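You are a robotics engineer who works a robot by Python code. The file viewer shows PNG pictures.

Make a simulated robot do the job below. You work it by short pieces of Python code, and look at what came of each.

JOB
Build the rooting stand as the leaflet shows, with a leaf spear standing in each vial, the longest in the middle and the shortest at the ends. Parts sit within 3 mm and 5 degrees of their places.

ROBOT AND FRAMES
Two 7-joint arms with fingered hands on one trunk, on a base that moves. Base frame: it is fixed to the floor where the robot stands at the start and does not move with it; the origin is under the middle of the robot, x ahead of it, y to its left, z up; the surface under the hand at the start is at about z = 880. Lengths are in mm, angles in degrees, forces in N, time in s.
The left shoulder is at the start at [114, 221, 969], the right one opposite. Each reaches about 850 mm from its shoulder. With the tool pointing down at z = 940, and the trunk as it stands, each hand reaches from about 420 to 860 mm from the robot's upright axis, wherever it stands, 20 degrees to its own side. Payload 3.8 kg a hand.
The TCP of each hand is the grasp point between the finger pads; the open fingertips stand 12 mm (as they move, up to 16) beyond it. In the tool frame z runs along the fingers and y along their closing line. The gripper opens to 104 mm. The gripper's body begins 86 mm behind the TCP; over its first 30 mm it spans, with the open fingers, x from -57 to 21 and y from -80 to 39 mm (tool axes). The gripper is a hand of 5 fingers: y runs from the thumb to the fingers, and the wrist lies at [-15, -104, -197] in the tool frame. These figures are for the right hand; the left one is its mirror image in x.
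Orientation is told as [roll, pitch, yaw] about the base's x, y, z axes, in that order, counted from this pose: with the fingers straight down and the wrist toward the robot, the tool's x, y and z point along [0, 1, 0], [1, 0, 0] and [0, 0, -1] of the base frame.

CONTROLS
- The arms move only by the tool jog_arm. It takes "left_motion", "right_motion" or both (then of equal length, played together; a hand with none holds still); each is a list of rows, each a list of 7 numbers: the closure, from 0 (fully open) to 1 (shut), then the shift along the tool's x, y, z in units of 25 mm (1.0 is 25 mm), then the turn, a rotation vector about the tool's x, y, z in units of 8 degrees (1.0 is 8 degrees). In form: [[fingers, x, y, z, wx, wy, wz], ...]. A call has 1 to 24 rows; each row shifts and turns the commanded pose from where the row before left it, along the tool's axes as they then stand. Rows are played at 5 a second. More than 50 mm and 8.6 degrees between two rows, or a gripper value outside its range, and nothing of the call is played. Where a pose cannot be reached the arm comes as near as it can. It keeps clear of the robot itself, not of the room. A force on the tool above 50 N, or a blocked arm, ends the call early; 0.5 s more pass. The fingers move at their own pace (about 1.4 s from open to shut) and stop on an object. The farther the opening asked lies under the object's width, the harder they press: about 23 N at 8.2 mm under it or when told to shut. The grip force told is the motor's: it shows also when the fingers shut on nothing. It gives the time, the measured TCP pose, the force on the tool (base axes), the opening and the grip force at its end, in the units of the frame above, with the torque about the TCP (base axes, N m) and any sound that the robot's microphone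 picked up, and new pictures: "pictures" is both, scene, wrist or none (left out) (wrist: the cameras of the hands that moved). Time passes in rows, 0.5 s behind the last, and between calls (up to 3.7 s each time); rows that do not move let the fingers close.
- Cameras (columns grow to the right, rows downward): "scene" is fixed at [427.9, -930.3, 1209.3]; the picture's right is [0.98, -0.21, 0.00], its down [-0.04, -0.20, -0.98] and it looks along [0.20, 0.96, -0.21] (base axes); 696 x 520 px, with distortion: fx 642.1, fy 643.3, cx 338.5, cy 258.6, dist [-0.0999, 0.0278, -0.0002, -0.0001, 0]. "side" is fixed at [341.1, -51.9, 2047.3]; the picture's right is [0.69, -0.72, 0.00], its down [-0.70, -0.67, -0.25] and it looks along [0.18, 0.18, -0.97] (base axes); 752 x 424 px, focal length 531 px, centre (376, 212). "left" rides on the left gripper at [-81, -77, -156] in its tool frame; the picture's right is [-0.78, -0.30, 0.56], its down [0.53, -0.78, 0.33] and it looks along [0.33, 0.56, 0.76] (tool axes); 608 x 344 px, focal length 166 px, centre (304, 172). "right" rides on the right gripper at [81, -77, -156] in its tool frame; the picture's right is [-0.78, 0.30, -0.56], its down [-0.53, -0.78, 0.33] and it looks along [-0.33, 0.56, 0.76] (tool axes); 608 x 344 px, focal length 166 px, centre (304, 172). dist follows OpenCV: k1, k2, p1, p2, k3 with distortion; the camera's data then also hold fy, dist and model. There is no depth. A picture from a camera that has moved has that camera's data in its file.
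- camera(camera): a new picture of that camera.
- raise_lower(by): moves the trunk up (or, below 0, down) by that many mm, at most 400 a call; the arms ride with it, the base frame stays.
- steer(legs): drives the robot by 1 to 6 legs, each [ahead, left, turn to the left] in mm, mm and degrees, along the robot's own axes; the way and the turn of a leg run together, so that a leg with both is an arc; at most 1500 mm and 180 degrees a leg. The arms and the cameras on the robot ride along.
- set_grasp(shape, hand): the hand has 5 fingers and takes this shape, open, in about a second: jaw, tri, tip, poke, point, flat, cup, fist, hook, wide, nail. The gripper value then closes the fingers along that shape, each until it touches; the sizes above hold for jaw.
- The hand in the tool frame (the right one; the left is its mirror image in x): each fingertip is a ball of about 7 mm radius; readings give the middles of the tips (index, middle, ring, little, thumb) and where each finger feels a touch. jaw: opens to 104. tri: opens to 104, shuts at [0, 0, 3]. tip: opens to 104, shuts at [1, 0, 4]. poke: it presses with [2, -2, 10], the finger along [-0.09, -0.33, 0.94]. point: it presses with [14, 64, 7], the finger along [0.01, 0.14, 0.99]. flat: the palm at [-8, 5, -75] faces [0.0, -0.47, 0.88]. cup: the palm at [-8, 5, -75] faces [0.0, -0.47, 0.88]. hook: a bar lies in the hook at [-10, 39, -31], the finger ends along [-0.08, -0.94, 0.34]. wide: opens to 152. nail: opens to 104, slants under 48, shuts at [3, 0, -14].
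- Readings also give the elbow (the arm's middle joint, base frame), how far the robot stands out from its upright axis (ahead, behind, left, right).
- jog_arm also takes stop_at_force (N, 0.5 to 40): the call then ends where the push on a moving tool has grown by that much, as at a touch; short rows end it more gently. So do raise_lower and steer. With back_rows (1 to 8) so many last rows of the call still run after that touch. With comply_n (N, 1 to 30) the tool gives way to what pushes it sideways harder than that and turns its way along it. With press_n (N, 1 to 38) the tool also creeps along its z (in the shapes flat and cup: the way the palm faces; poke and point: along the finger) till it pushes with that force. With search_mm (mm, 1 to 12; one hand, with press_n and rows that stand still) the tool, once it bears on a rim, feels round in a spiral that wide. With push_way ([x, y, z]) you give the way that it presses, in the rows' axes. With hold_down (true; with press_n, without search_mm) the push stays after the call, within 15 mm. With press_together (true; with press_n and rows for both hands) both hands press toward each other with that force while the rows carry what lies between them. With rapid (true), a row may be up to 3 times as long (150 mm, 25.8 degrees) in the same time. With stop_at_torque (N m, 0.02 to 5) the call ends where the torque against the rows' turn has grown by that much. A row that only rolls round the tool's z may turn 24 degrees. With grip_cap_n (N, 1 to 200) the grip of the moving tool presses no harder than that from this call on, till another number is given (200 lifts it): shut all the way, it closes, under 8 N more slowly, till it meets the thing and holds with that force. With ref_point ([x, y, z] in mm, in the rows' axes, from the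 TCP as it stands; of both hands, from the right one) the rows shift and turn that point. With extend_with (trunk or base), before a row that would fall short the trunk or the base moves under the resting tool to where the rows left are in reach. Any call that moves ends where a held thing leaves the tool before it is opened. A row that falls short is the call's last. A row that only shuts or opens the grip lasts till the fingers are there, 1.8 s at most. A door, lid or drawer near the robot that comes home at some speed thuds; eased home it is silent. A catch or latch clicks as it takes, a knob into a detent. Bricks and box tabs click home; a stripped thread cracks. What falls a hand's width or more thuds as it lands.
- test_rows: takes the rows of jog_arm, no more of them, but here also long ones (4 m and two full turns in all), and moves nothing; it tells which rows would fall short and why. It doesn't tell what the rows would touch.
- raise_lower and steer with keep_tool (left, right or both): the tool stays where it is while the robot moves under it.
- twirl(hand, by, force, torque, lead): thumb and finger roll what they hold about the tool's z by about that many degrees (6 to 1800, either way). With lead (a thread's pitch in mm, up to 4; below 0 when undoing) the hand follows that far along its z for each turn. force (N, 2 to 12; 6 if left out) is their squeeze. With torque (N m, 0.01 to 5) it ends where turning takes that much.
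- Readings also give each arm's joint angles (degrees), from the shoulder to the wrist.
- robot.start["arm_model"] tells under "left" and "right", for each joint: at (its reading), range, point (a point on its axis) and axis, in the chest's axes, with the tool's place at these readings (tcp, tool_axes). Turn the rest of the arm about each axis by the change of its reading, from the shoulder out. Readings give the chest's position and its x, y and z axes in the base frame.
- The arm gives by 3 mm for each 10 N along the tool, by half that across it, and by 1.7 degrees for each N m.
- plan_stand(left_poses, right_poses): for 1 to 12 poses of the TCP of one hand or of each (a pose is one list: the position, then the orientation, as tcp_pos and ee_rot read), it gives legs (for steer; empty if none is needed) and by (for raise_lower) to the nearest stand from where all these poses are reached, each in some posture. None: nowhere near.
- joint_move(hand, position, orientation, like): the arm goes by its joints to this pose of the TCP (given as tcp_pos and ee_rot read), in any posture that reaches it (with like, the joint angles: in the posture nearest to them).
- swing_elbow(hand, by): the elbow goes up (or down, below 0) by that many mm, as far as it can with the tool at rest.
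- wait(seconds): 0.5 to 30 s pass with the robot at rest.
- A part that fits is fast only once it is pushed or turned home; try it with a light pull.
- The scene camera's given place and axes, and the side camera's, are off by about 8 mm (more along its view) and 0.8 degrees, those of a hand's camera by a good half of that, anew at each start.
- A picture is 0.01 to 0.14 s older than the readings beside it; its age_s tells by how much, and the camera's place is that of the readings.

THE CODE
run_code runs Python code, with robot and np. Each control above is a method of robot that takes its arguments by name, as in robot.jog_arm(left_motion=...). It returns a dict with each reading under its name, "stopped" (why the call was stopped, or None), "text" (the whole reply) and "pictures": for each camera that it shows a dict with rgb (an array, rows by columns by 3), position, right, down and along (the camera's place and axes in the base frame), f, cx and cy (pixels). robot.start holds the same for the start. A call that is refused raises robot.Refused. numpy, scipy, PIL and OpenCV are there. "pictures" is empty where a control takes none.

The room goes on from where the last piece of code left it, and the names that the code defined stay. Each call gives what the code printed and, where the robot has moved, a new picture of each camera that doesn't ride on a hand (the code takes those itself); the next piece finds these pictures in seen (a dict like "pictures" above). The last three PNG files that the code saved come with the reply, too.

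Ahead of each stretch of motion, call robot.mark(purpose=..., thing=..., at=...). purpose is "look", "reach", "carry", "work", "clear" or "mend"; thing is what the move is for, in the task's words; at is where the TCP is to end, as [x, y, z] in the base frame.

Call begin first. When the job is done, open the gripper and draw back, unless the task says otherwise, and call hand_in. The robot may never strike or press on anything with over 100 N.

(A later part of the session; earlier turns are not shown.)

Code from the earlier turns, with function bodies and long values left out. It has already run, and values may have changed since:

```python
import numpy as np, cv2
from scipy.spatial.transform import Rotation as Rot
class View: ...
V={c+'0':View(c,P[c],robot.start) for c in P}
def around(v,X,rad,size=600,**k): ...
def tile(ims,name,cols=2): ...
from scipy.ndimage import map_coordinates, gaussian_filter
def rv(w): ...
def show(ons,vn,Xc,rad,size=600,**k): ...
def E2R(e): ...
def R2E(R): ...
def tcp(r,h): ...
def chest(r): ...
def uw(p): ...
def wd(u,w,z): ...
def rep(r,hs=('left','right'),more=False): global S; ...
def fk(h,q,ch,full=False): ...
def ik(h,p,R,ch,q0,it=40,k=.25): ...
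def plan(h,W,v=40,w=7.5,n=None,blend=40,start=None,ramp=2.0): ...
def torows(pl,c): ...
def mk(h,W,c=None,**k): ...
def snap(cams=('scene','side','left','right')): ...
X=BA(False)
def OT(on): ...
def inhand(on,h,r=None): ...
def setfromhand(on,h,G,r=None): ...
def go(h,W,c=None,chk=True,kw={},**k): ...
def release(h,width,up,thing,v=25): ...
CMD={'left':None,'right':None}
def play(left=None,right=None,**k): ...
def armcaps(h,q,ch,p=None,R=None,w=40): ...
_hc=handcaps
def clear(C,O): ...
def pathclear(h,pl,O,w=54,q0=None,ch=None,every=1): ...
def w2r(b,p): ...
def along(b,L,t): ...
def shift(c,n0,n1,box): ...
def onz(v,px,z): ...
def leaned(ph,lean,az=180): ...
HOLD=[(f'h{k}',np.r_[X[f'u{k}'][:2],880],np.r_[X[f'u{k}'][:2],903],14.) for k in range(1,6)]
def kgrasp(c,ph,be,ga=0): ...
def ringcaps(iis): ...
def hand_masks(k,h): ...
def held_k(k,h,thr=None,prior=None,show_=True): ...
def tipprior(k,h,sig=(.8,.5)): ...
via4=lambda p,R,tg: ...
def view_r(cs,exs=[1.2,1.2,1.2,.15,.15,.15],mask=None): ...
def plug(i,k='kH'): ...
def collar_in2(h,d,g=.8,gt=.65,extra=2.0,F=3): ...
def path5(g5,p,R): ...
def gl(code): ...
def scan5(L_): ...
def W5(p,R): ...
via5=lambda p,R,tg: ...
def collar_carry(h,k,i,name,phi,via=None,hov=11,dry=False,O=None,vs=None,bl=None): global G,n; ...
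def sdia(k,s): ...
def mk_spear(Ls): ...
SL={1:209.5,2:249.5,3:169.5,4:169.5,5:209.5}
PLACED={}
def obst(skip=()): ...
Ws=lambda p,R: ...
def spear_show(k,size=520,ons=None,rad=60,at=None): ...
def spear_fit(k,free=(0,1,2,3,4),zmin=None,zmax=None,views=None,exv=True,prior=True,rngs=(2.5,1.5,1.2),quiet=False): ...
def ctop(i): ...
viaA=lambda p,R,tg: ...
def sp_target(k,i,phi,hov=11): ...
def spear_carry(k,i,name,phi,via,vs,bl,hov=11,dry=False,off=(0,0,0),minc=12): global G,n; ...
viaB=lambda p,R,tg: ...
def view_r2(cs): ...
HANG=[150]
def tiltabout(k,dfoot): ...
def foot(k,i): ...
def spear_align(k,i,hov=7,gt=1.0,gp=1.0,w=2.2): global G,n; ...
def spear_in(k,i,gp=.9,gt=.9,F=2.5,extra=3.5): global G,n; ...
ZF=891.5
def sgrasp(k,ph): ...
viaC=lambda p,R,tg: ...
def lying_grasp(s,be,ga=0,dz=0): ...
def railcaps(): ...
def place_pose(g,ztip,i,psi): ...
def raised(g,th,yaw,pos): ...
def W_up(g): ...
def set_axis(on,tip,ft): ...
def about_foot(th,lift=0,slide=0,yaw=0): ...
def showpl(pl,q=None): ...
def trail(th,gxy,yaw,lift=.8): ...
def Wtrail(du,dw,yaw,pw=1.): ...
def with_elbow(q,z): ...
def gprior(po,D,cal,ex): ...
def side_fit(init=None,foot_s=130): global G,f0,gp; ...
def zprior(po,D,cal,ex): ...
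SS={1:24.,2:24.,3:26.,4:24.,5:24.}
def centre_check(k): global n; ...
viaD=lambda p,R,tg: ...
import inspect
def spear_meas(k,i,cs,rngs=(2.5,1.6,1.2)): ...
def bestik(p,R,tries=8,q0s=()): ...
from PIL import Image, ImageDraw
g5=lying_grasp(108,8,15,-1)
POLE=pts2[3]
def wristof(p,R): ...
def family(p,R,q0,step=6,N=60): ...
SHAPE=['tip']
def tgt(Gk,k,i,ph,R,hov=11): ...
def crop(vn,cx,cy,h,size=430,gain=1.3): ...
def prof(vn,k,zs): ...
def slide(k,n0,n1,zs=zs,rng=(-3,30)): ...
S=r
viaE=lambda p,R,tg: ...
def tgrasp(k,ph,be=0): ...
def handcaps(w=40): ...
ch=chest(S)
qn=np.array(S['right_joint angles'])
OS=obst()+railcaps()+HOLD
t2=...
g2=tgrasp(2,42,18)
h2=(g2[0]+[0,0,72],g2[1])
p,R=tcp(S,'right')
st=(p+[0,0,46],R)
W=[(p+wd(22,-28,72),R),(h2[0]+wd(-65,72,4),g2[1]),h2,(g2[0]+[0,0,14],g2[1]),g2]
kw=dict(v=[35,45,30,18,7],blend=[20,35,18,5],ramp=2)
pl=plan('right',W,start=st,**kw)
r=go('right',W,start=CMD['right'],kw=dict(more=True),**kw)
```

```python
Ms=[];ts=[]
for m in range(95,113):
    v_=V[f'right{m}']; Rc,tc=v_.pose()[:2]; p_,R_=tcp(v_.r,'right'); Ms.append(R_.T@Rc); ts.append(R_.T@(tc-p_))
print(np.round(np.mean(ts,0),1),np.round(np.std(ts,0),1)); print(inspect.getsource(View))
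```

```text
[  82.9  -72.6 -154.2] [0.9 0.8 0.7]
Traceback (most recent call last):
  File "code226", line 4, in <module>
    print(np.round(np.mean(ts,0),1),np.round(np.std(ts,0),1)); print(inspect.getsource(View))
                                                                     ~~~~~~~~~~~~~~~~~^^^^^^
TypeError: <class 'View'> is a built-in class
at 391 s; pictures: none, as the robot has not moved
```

```python
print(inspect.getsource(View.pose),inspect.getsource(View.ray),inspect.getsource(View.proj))
Mc=Rot.from_matrix(np.array(Ms)).mean().as_matrix(); tc_=np.mean(ts,0)
def toolray(vn,px):
    v_=V[vn]; Rc,tc=v_.pose()[:2]; rr=v_.ray(*px) if v_.ray.__code__.co_argcount>2 else v_.ray(px)
    d=rr[1] if isinstance(rr,tuple) else rr
    return Mc@(Rc.T@d)
from scipy.ndimage import map_coordinates
def centres(vn,a,b,N=9,hw=9):
    im=V[vn].rgb.astype(float); gr=im[...,0]; a=np.array(a,float);b=np.array(b,float); d=(b-a)/np.linalg.norm(b-a); nn=np.array([-d[1],d[0]]); out=[]
    for t in np.linspace(0,1,N):
        c=a+(b-a)*t; s=np.arange(-hw,hw+.01,.1); pr=np.mean([map_coordinates(gr,[c[1]+nn[1]*s+d[1]*k,c[0]+nn[0]*s+d[0]*k],order=1) for k in(-1,0,1)],0)
        g_=np.gradient(gaussian_filter(pr,4)); i0=np.argmin(g_[:len(s)//2]); i1=len(s)//2+np.argmax(g_[len(s)//2:]); out.append((c+nn*(s[i0]+s[i1])/2,s[i1]-s[i0]))
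    return out
W_=Image.new('RGB',(1400,700)); W_.paste(crop('right112',292,218,34,700,.8),(0,0)); W_.paste(crop('right105',292,218,34,700,.8),(700,0)); W_.save('a.png')
```

```text
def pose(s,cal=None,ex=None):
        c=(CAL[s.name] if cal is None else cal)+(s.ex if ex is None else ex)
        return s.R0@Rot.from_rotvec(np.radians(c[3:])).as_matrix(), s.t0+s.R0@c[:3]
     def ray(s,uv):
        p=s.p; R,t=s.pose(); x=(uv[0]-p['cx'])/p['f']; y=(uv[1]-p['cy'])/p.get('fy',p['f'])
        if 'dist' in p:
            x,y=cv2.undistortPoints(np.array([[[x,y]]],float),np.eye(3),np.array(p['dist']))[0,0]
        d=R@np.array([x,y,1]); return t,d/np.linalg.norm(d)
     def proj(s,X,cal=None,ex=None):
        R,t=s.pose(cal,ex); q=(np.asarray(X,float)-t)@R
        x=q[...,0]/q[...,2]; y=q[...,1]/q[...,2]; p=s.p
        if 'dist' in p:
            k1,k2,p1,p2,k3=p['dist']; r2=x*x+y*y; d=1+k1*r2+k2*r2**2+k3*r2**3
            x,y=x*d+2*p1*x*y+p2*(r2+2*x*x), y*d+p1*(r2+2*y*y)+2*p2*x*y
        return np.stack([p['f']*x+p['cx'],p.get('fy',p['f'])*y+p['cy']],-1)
at 391 s; pictures: a.png
```

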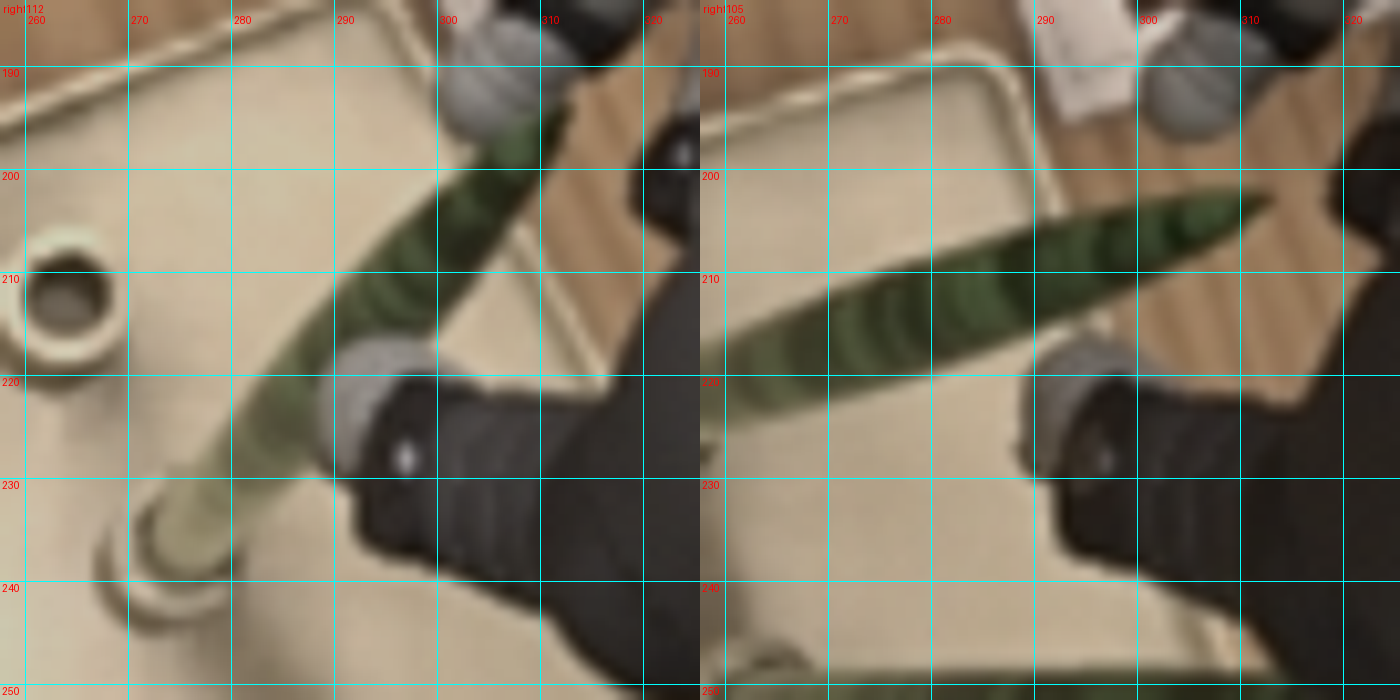

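```python
def xoff(vn,a,b,y,z=3.7):
    cs=centres(vn,a,b); D=np.array([toolray(vn,c) for c,w in cs]); nn=np.linalg.svd(D)[2][-1]
    x=tc_[0]-(nn[1]*(y-tc_[1])+nn[2]*(z-tc_[2]))/nn[0]
    print(vn,'x',round(x,2),'normal',np.round(nn,2),[round(w,1) for c,w in cs]); return x
xoff('right105',(305,205.5),(275,215.5),-1.0); xoff('right104',(305,205.5),(275,215.5),-1.0); xoff('right97',(290,210.5),(270,217),-1.0)
xoff('right112',(305.5,202.5),(298,211),1.0)
```

```text
right105 x 3.63 normal [0.68 0.73 0.01] [np.float64(6.2), np.float64(7.5), np.float64(8.2), np.float64(9.5), np.float64(9.8), np.float64(10.4), np.float64(10.6), np.float64(10.9), np.float64(10.7)]
right104 x 3.17 normal [0.68 0.73 0.01] [np.float64(6.0), np.float64(7.1), np.float64(8.0), np.float64(9.3), np.float64(9.7), np.float64(10.2), np.float64(10.4), np.float64(10.7), np.float64(10.5)]
right97 x 4.17 normal [0.7  0.71 0.03] [np.float64(8.1), np.float64(10.9), np.float64(11.2), np.float64(11.3), np.float64(11.1), np.float64(10.9), np.float64(10.7), np.float64(10.1), np.float64(9.9)]
right112 x 1.42 normal [-0.89 -0.37 -0.29] [np.float64(6.8), np.float64(7.4), np.float64(7.8), np.float64(8.2), np.float64(8.5), np.float64(9.0), np.float64(9.4), np.float64(9.6), np.float64(9.7)]
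at 391 s; pictures: none, as the robot has not moved
```

```python
p,R=CMD['right']
rows=mk('right',[(p-[0,0,4],R)],v=5,start=CMD['right'],ramp=1)+[[1.0,0,0,0,0,0,0]]
r=play(right=rows,grip_cap_n=5,more=True)
G=inhand('s2','right'); p,R=CMD['right']
if S['right_width']>0.3 and S['right_touch'][0] is not None:
    robot.mark(purpose='carry',thing='long leaf spear for the middle vial',at=(t2[0]-[0,0,139]).tolist())
    r=go('right',[(p+[0,0,13],R)],v=6,start=CMD['right'],ramp=1,kw=dict(more=True))
n=snap(('scene','side','right')); setfromhand('s2','right',G)
print(slide(2,112,n,zs=np.arange(930,1030,.25)))
W_=Image.new('RGB',(1400,700)); W_.paste(crop(f'right{n}',296,212,28,700,1.0),(0,0)); W_.paste(crop(f'side{n}',590,212,25,700,1.0),(700,0)); W_.save('a.png')
```

```text
t 393.9 stopped: None
  right [781.3, -156.6, 1100.4] [17.7, -1.0, 62.9] F [-0.1, 0.6, 0.4] T [0.01, 0.01, 0.01] w 4.2 g 5.0 q [-7, 48, 37, 102, 61, -78, 13]
   tips [[0.7, 10.2, 4.3], [-9.1, -3.2, -52.5], [-25.5, -6.7, -59.7], [-36.7, -8.8, -66.2], [-0.1, -8.1, 3.4]]
  > right_touch: [[1.3, 5.4, 4.0], -, -, -, [0.8, -2.2, 3.5]]
  > right joints allow a turn about the tool's z of: [170.0, -100.0]
t 395.0 stopped: None
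  right [781.4, -156.4, 1112.1] [17.7, -1.0, 62.9] F [-0.1, -0.3, -1.6] T [-0.03, 0.01, 0.0] w 3.1 g 4.3 q [-7, 50, 37, 102, 61, -79, 14]
   tips [[0.7, 10.2, 4.3], [-8.6, -2.9, -56.4], [-24.7, -4.5, -62.8], [-37.4, -6.5, -69.4], [-0.1, -8.1, 3.4]]
  > right_touch: [[0.9, 5.0, 3.8], -, -, -, [1.3, -1.8, 3.8]]
  > right joints allow a turn about the tool's z of: [170.0, -100.0]
snap 113
(np.float64(0.9889931433994494), np.float64(12.5))
at 395 s; pictures: scene, side, a.png
```

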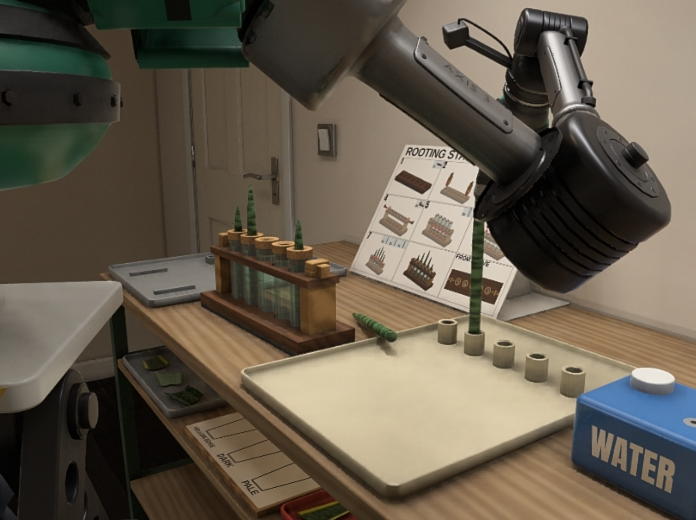

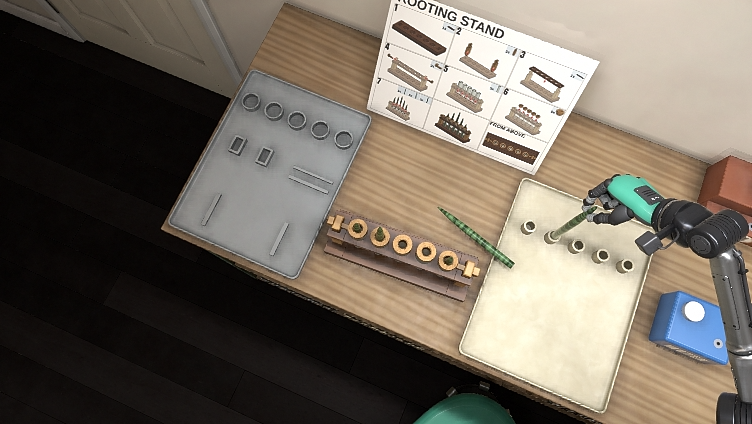

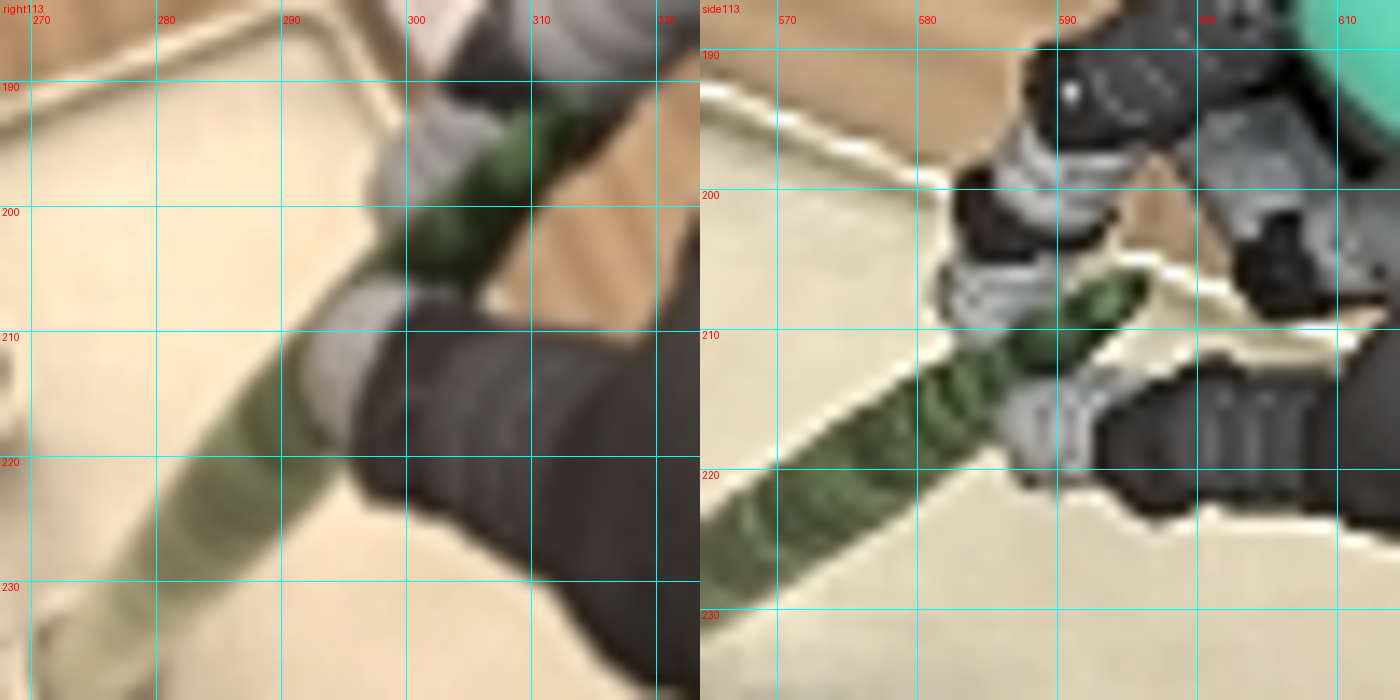

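```python
Rk,tk=OT('s2'); p,R=tcp(S,'right'); gp_=p+R@[1.1,1.6,3.8]; SS[2]=float((tk-gp_)@Rk[:,2]); print(SS[2])
set_axis('s2',gp_+Rk[:,2]*SS[2],np.r_[X['u2'][:2],gp_[2]-(SL[2]-SS[2])]); print(inhand('s2','right'))
viaF=lambda p,R,tg:[(p+[0,0,30],R),(p+wd(-35,50,75),R),(np.r_[tg[0][:2]+wd(62,-70,0)[:2],tg[0][2]+16],tg[1])]
okk=spear_carry(2,3,'long leaf spear for the middle vial',34,viaF,[14,22,26,20,8],[14,45,40,7])
print(okk,S['stopped'])
if okk: spear_show(2,at=tcp(S,'right')[0]-[0,0,105],rad=140,size=600,ons=['s2','c3'])
```

```text
38.751002095806875
(array([[-0.85,  0.43,  0.31],
       [ 0.46,  0.89,  0.01],
       [-0.27,  0.15, -0.95]]), array([ 12.83,   2.1 , -33.13]))
target [ 520.16   53.83 1244.4 ] [17.98 -0.78 55.  ]
t 399.7 stopped: None
  right [518.7, 51.2, 1245.8] [17.7, -1.0, 54.8] F [-0.2, -0.9, -0.3] T [-0.01, 0.02, -0.02] w 1.9 g 4.6 q [62, 36, -32, 93, 37, -95, 60]
   tips [[0.7, 10.2, 4.3], [-8.6, -2.9, -56.4], [-24.8, -5.2, -63.3], [-37.4, -6.5, -69.4], [1.6, -7.8, 3.2]]
  > right_touch: [[1.6, 5.5, 4.0], -, -, -, [1.8, -2.0, 4.0]]
  > right joints allow a turn about the tool's z of: [90.0, -130.0]
snap 114
True None
at 400 s; pictures: scene, side, a.png
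```

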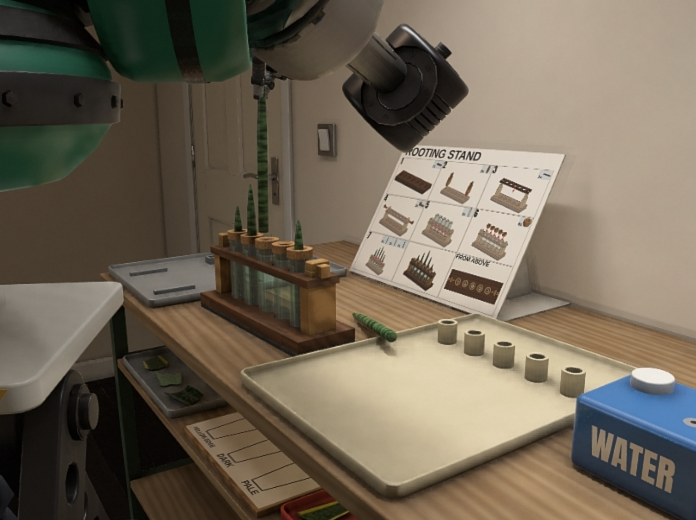

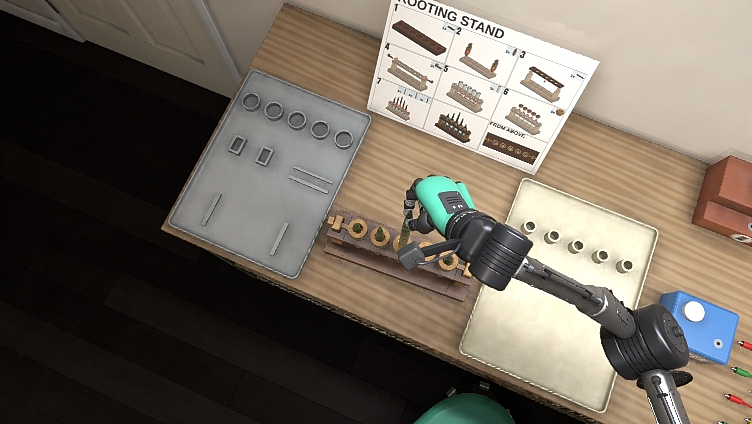

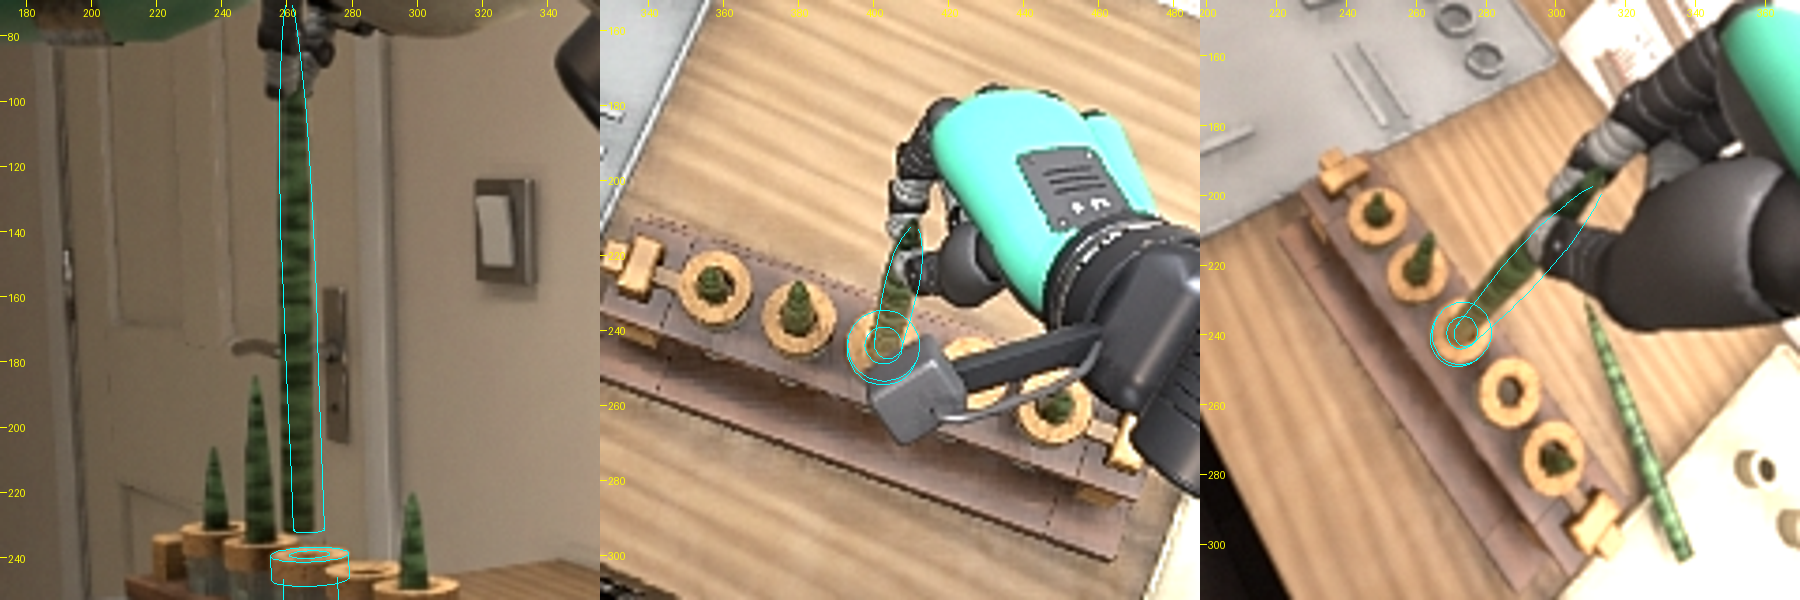

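```python
tiltabout(2,np.array([-6,-1,0]))
d=spear_meas(2,3,[1,4,5],rngs=(3,2,1.4,1.2))
Rk,tk=OT('s2'); f_=tk-Rk[:,2]*SL[2]
tile([show(['s2','c3'],f'right{n}',f_+[0,0,30],50,600,gain=1.2),show(['s2','c3'],f'side{n}',f_+[0,0,60],45,600,gain=1.2),show(['s2','c3'],f'scene{n}',f_+[0,0,20],45,600,gain=1.5)],'b.png',cols=3)
```

```text
right114 [ 1.09  0.23 -0.61 -0.17 -0.07 -0.08]
top_/right114:24,0.30 b_/right114:24,0.33 c1_/right114:24,0.12 c4_/right114:24,0.18 c5_/right114:24,0.42
s2 [ 519.24   55.9  1280.63   -0.64    1.07   -8.11] sd [0.34 0.56 0.41 0.22 0.11]
s2/scene114:69,0.07 s2/right114:61,0.17
tip [ 519.24   55.9  1280.63] foot [ 514.22   53.8  1031.19] axis [1.15 0.48] tips rel [[3.8, 5.7, -38.4], [20.7, -19.8, 16.4], [-4.9, -10.1, -37.7]]
foot vs collar [-5.2 -2.5 11.8] axis [1.2 0.5]
at 400 s; pictures: a.png, b.png
```

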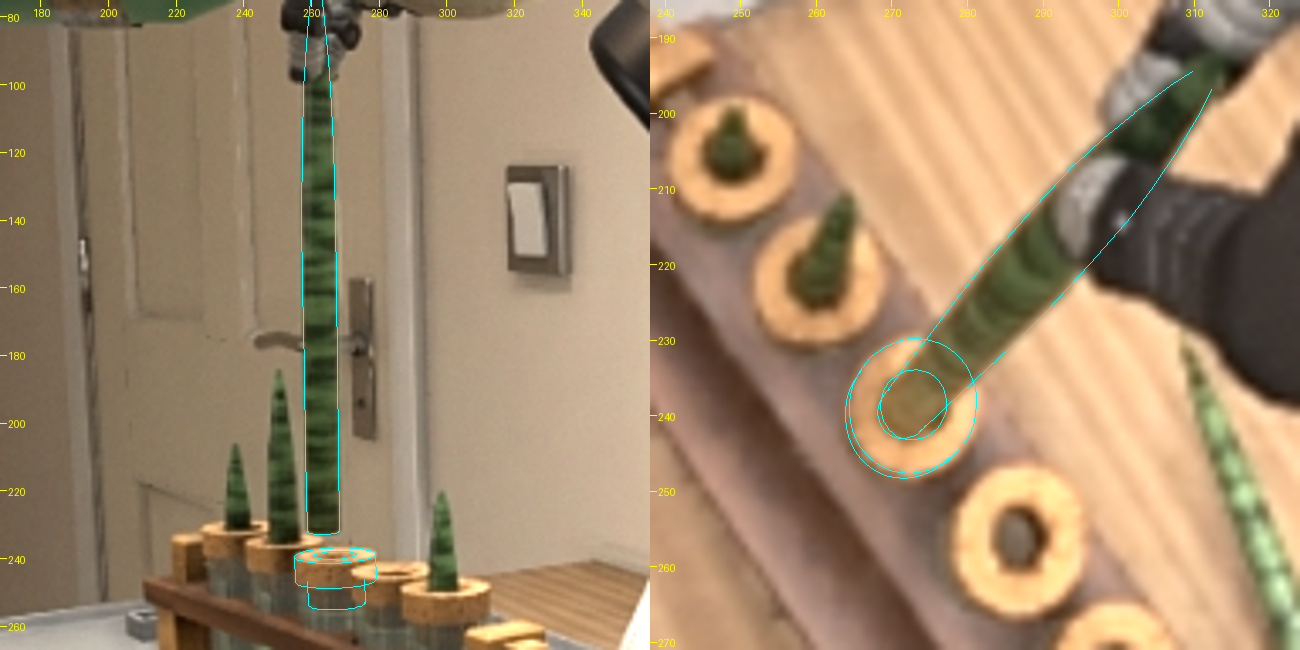

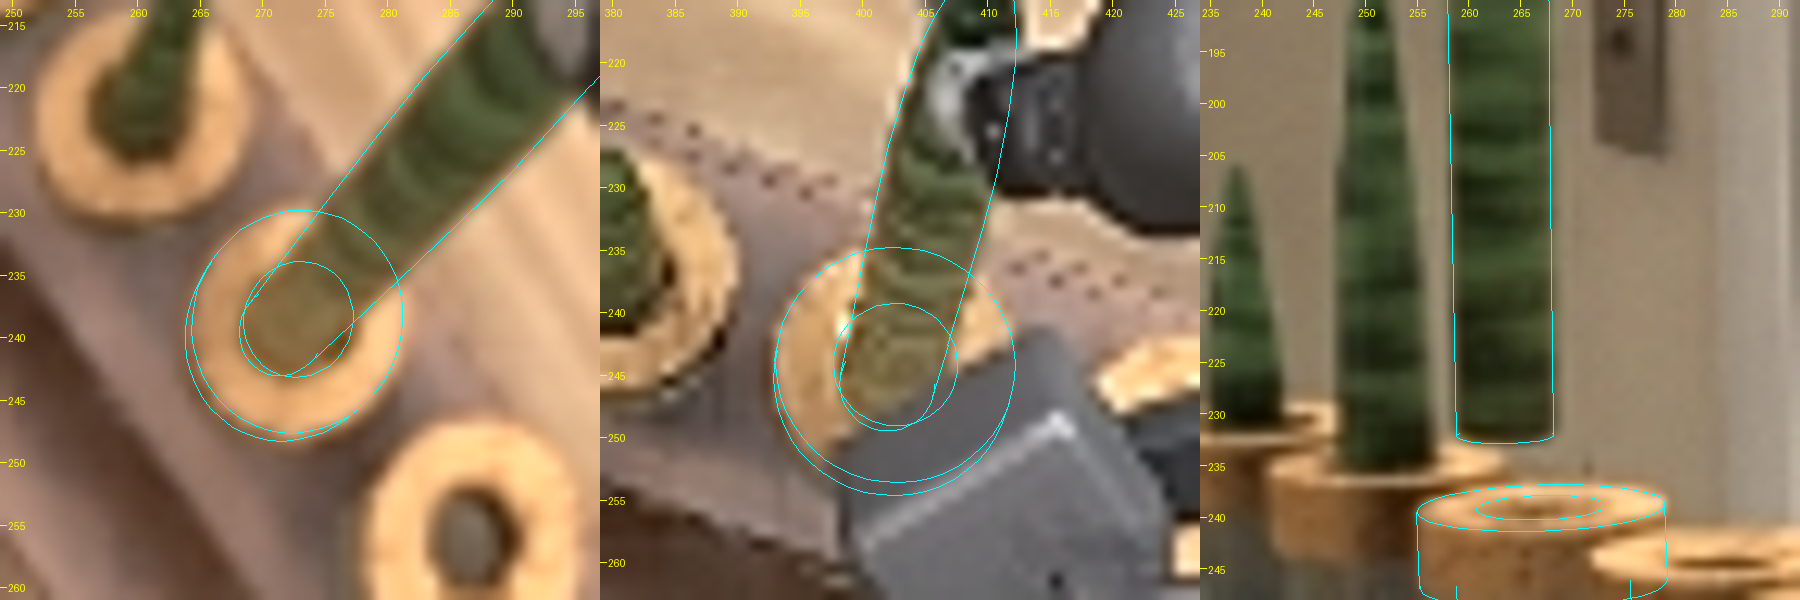

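```python
spear_align(2,3,hov=7,w=1.0)
d=spear_meas(2,3,[1,4,5])
Rk,tk=OT('s2'); f_=tk-Rk[:,2]*SL[2]
tile([show(['s2','c3'],f'right{n}',f_+[0,0,30],50,600,gain=1.2),show(['s2','c3'],f'side{n}',f_+[0,0,60],45,600,gain=1.2),show(['s2','c3'],f'scene{n}',f_+[0,0,20],45,600,gain=1.5)],'a.png',cols=3)
```

```text
tcp shift [ 0.93  0.68 -4.78]
t 400.9 stopped: None
  right [519.7, 54.0, 1241.1] [17.0, -1.9, 54.7] F [0.0, 1.2, 0.0] T [-0.01, 0.0, -0.01] w 3.6 g 5.1 q [62, 37, -32, 94, 36, -94, 60]
   tips [[0.7, 10.2, 4.3], [-8.6, -2.9, -56.4], [-24.8, -5.2, -63.3], [-37.4, -6.5, -69.4], [0.6, -8.1, 3.4]]
  > right_touch: [[1.8, 4.8, 4.3], -, -, -, [2.4, -2.1, 3.6]]
  > right joints allow a turn about the tool's z of: [100.0, -130.0]
snap 115
right115 [ 1.52 -0.58  0.02 -0.09 -0.02 -0.02]
top_/right115:24,0.17 b_/right115:24,0.33 c1_/right115:24,0.17 c4_/right115:24,0.17 c5_/right115:24,0.42
s2 [ 520.82   56.99 1275.57   -1.84    1.17   -8.22] sd [0.35 0.57 0.47 0.22 0.11]
s2/scene115:69,0.08 s2/right115:56,0.17
tip [ 520.82   56.99 1275.57] foot [ 514.63   49.8  1026.25] axis [1.42 1.65] tips rel [[3.1, 8.2, -37.7], [18.9, -19.0, 16.6], [-4.9, -8.3, -38.2]]
foot vs collar [-4.8 -6.5  6.9] axis [1.4 1.7]
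at 401 s; pictures: scene, side, a.png
```

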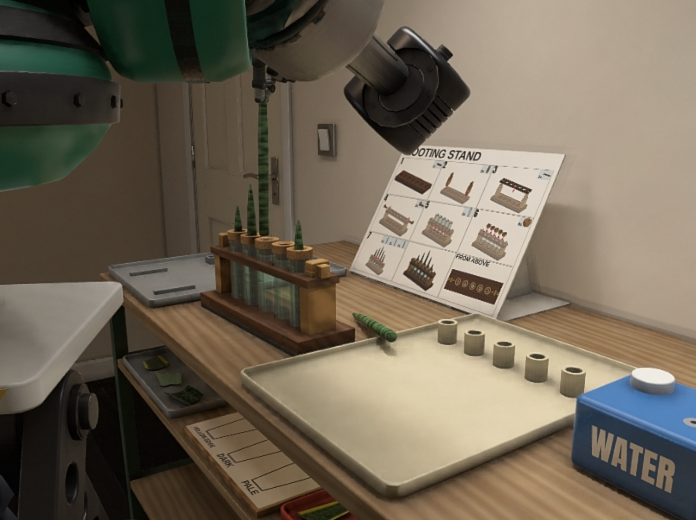

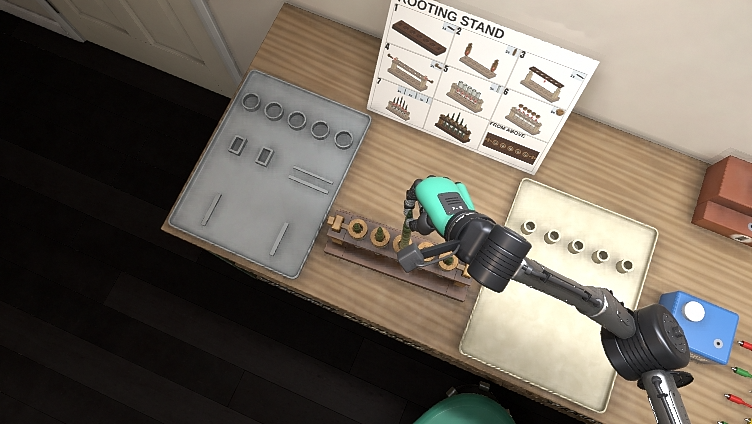

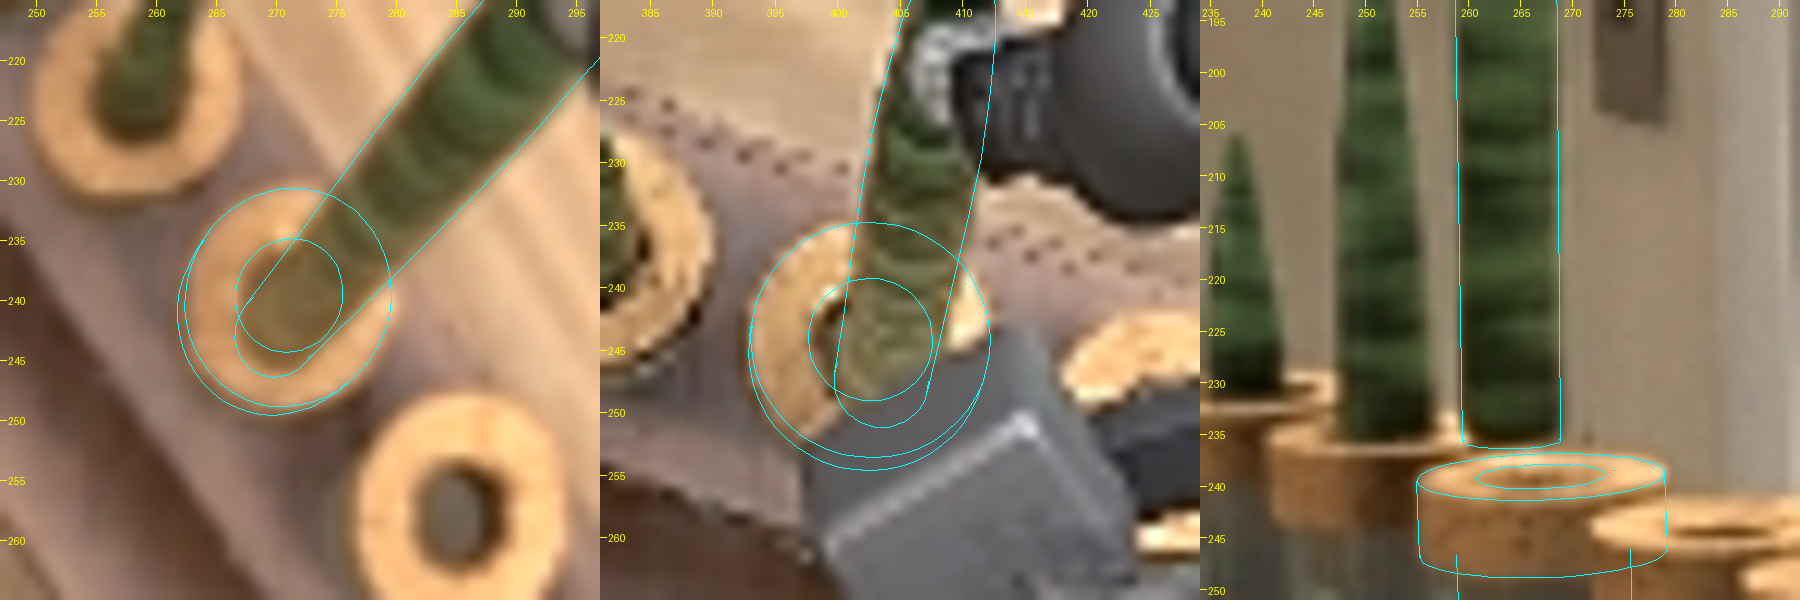

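```python
def spear_meas3(k,i,cs,rngs=(2.5,1.6,1.2)):
    HANG[0]=SL[k]-SS[k]+8; view_r2(cs); spear_fit2(k,views=[f'scene{n}',f'right{n}'],rngs=rngs); d=foot(k,i)
    Rk,tk=OT(f's{k}'); f_=tk-Rk[:,2]*SL[k]; on=[f's{k}',f'c{i}']; Gk=inhand(f's{k}','right'); print('axis in tool',np.degrees(np.arcsin(Gk[0][:2,2])).round(2))
    tile([show(on,f'right{n}',f_+[0,0,30],50,600,gain=1.2),show(on,f'side{n}',f_+[0,0,60],45,600,gain=1.2),show(on,f'scene{n}',f_+[0,0,20],45,600,gain=1.5)],'a.png',cols=3); return d
n=snap(('scene','side','right')); d=spear_meas3(2,3,[1,4])
print(shift('scene',115,n,(256,190,272,232)),shift('scene',114,n,(256,190,272,228)))
```

```text
snap 116
right116 [ 1.27 -0.4   0.2  -0.1   0.01  0.06]
top_/right116:24,0.25 b_/right116:24,0.34 c1_/right116:24,0.15 c4_/right116:24,0.17
s2 [ 520.77   56.88 1275.58   -1.75    1.16   -8.22] sd [0.34 0.57 0.47 0.21 0.11]
s2/scene116:69,0.07 s2/right116:56,0.18
tip [ 520.77   56.88 1275.58] foot [ 514.67   50.08 1026.25] axis [1.4  1.56] tips rel [[3.1, 8.2, -37.8], [18.9, -18.9, 16.6], [-4.9, -8.2, -38.2]]
foot vs collar [-4.8 -6.2  6.9] axis [1.4 1.6]
axis in tool [16.72  3.98]
(array([-0.01, -0.  ], dtype=float32), 1.0) (array([0.54, 2.97], dtype=float32), 0.99)
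at 401 s; pictures: a.png
```

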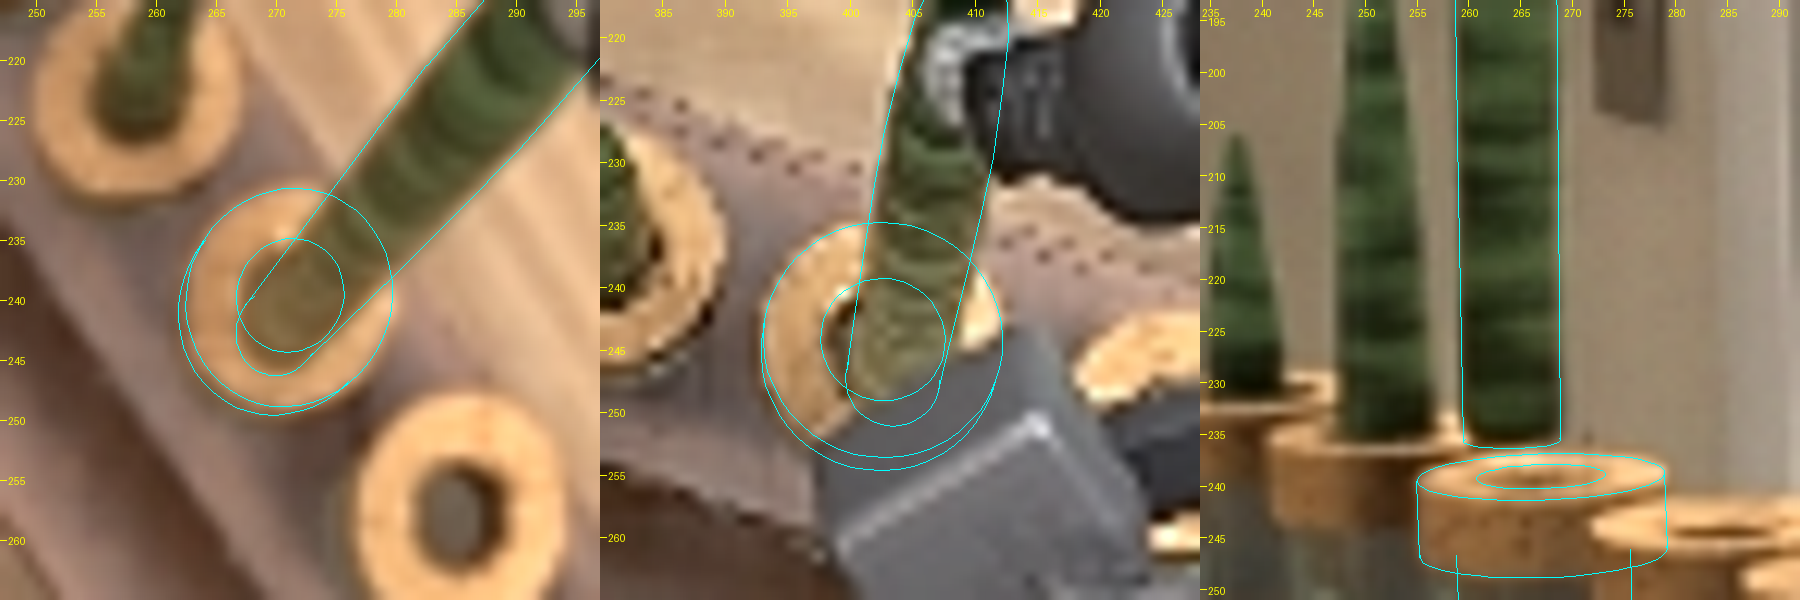

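```python
p,R=CMD['right']; G=inhand('s2','right')
r=go('right',[(p+[4.4,5.4,-3],R)],v=2.2,start=CMD['right'],ramp=1.5,kw=dict(more=True))
n=snap(('scene','side','right')); setfromhand('s2','right',G); d=spear_meas3(2,3,[1,4])
r=rep(robot.wait(seconds=.5),('right',),more=True)
n=snap(('scene','side','right')); d=spear_meas3(2,3,[1,4])
```

```text
t 402.1 stopped: None
  right [522.9, 59.5, 1238.8] [16.8, -1.8, 54.9] F [0.2, -0.8, -1.3] T [0.02, 0.0, 0.0] w 3.6 g 5.3 q [62, 37, -32, 92, 36, -93, 59]
   tips [[0.7, 10.2, 4.3], [-8.6, -2.9, -56.4], [-24.8, -5.2, -63.3], [-37.4, -6.5, -69.4], [0.6, -8.1, 3.4]]
  > right_touch: [[1.9, 5.5, 3.1], -, -, -, [1.2, -1.6, 4.4]]
  > right joints allow a turn about the tool's z of: [90.0, -120.0]
snap 117
right117 [ 1.07  0.19  0.39 -0.1  -0.02 -0.08]
top_/right117:24,0.19 b_/right117:24,0.19 c1_/right117:24,0.12 c4_/right117:24,0.18
s2 [ 524.34   63.31 1273.01   -2.31    0.72   -8.03] sd [0.36 0.6  0.41 0.22 0.11]
s2/scene117:69,0.20 s2/right117:58,0.17
tip [ 524.34   63.31 1273.01] foot [ 519.82   53.78 1023.73] axis [1.04 2.19] tips rel [[2.6, 7.6, -37.5], [18.7, -19.9, 16.6], [-5.5, -8.9, -38.0]]
foot vs collar [ 0.4 -2.5  4.3] axis [1.  2.2]
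axis in tool [17.16  4.19]
t 402.6 stopped: None
  right [523.0, 59.4, 1238.9] [16.8, -1.9, 54.9] F [-0.4, -0.1, -0.4] T [-0.03, -0.01, 0.02] w 3.6 g 4.9 q [62, 37, -32, 92, 36, -93, 59]
   tips [[0.7, 10.2, 4.3], [-8.6, -2.9, -56.4], [-24.8, -5.2, -63.3], [-37.4, -6.5, -69.4], [0.6, -8.1, 3.4]]
  > left_mean force: [-0.28, 0.4, -0.04]
  > right_mean force: [-0.06, 0.28, -0.29]
  > right_touch: [[2.4, 5.0, 3.7], -, -, -, [2.3, -2.3, 3.6]]
snap 118
right118 [ 1.07  0.14  0.32 -0.1  -0.02 -0.07]
top_/right118:24,0.19 b_/right118:24,0.19 c1_/right118:24,0.08 c4_/right118:24,0.18
s2 [ 524.45   63.25 1273.41   -2.22    0.7    -8.03] sd [0.35 0.64 0.4  0.24 0.11]
s2/scene118:69,0.17 s2/right118:58,0.18
tip [ 524.45   63.25 1273.41] foot [ 520.08   54.11 1024.12] axis [1.  2.1] tips rel [[2.6, 7.5, -37.8], [18.6, -19.9, 16.3], [-5.5, -8.9, -38.3]]
foot vs collar [ 0.6 -2.2  4.7] axis [1.  2.1]
axis in tool [17.14  4.19]
at 403 s; pictures: scene, side, a.png
```

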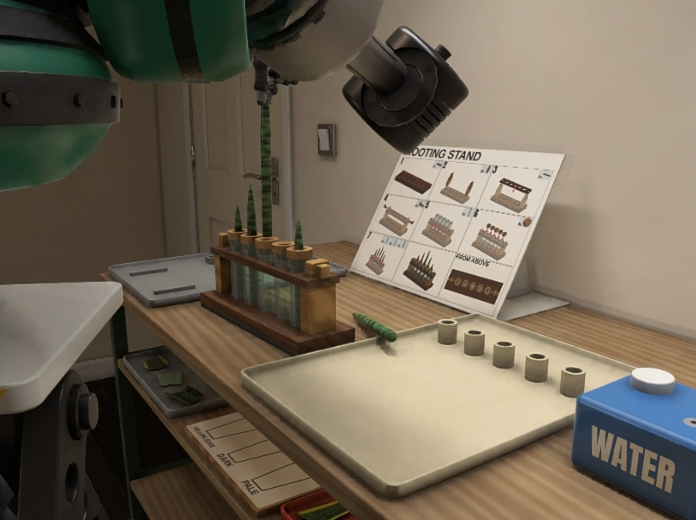

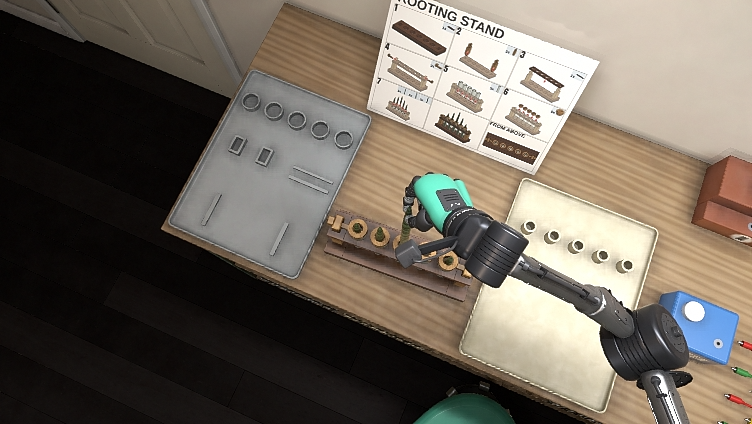

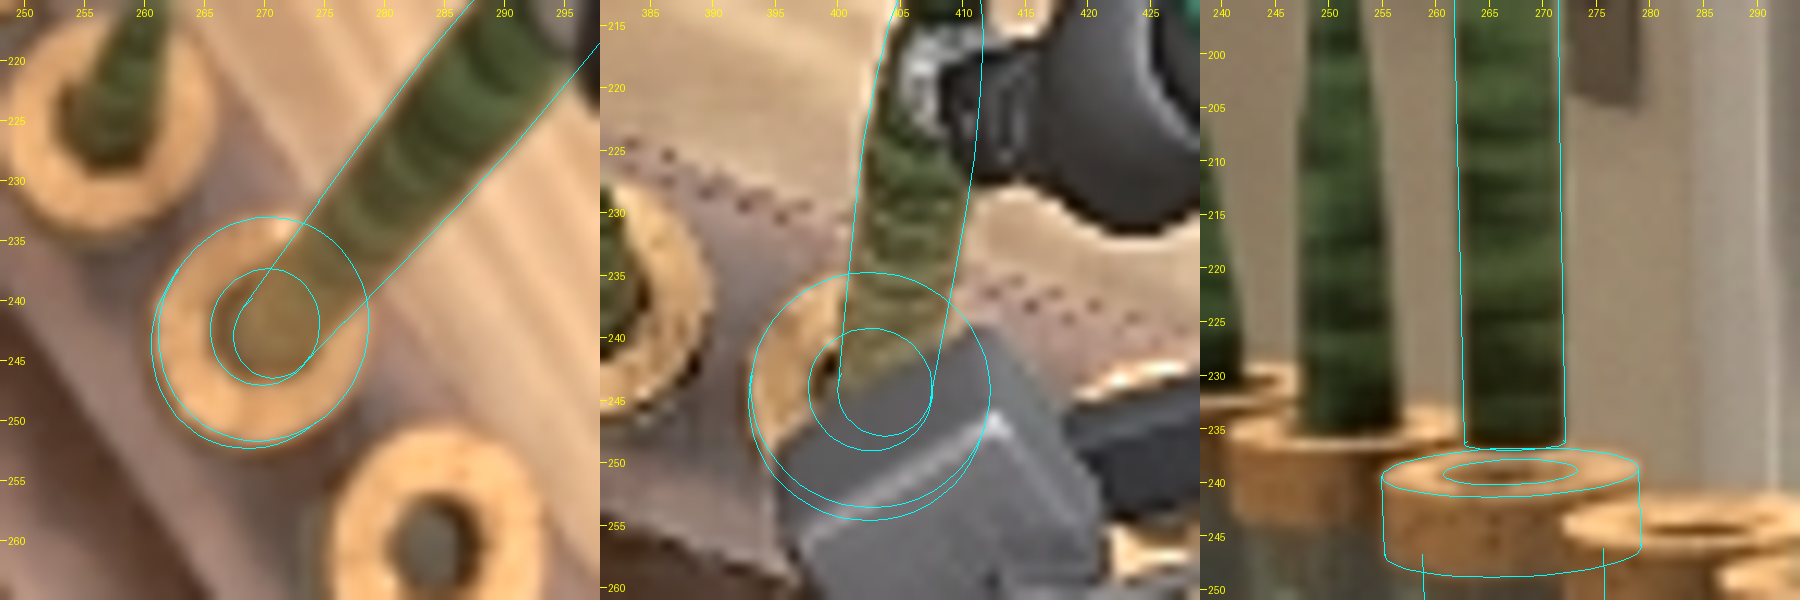

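```python
def spear_in2(k,i,gp=.85,F=2.5,extra=3.5):
    global G,n
    on=f's{k}'; G=inhand(on,'right'); p,R=tcp(S,'right'); Rk,tk=OT(on); a_=Rk[:,2]; f_=tk-a_*SL[k]; c_=ctop(i)
    d1=np.r_[gp*(c_[:2]-f_[:2]),min(-1,c_[2]+4-f_[2])]; p1=p+d1; p2=p1-a_*14
    Rc=Rot.from_rotvec(np.cross(a_,[0,0,1.])*.8).as_matrix(); R1=Rc@R; pe=np.r_[c_[:2],ZF]+Rc@(p-f_); pe[:2]=c_[:2]+(Rc@(p-(tk-a_*SS[k])))[:2]
    print('shift',d1,'end',pe)
    W=[(p1,R),(p2,R),(np.r_[pe[:2],pe[2]+55],R1),(pe+[0,0,8],R1),(pe-[0,0,extra],R1)]
    go('right',W,v=[2,4,14,14,4],w=.8,blend=[.5,2,4,2],ramp=1,kw=dict(stop_at_force=F,more=True))
    n=snap(('scene','side','right')); setfromhand(on,'right',G); print('foot z by hand',(OT(on)[1]-OT(on)[0][:,2]*SL[k]))
    tile([show([on,f'c{i}'],f'scene{n}',c_+[0,0,0],140,650,gain=1.6),around(V[f'right{n}'],c_+[0,0,30],70,650,gain=1.3)],'a.png')
spear_in2(2,3)
```

```text
shift [-0.52  1.84 -1.  ] end [ 518.63   53.73 1106.37]
t 409.3 stopped: stopped in row 17 (right hand): the force on the tool changed by as much as was asked; the commanded pose now lies on the row's line, as far along as the tool got
  right [518.4, 54.6, 1106.8] [17.7, -3.7, 54.8] F [-0.4, 0.1, 1.1] T [0.02, -0.01, 0.0] w 2.0 g 5.7 q [44, 40, -35, 97, 28, -78, 66]
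   tips [[0.7, 10.2, 4.3], [-8.6, -2.9, -56.4], [-24.8, -5.2, -63.3], [-37.4, -6.5, -69.4], [0.8, -8.3, 2.1]]
  > right_touch: [[1.7, 5.3, 3.7], -, -, -, [2.1, -2.3, 4.5]]
  > right joints allow a turn about the tool's z of: [110.0, -140.0]
  > stopped in row 17 (right hand): the force on the tool changed by as much as was asked; the commanded pose now lies on the row's line, as far along as the tool got
snap 119
foot z by hand [516.61  56.77 891.95]
at 409 s; pictures: scene, side, a.png
```

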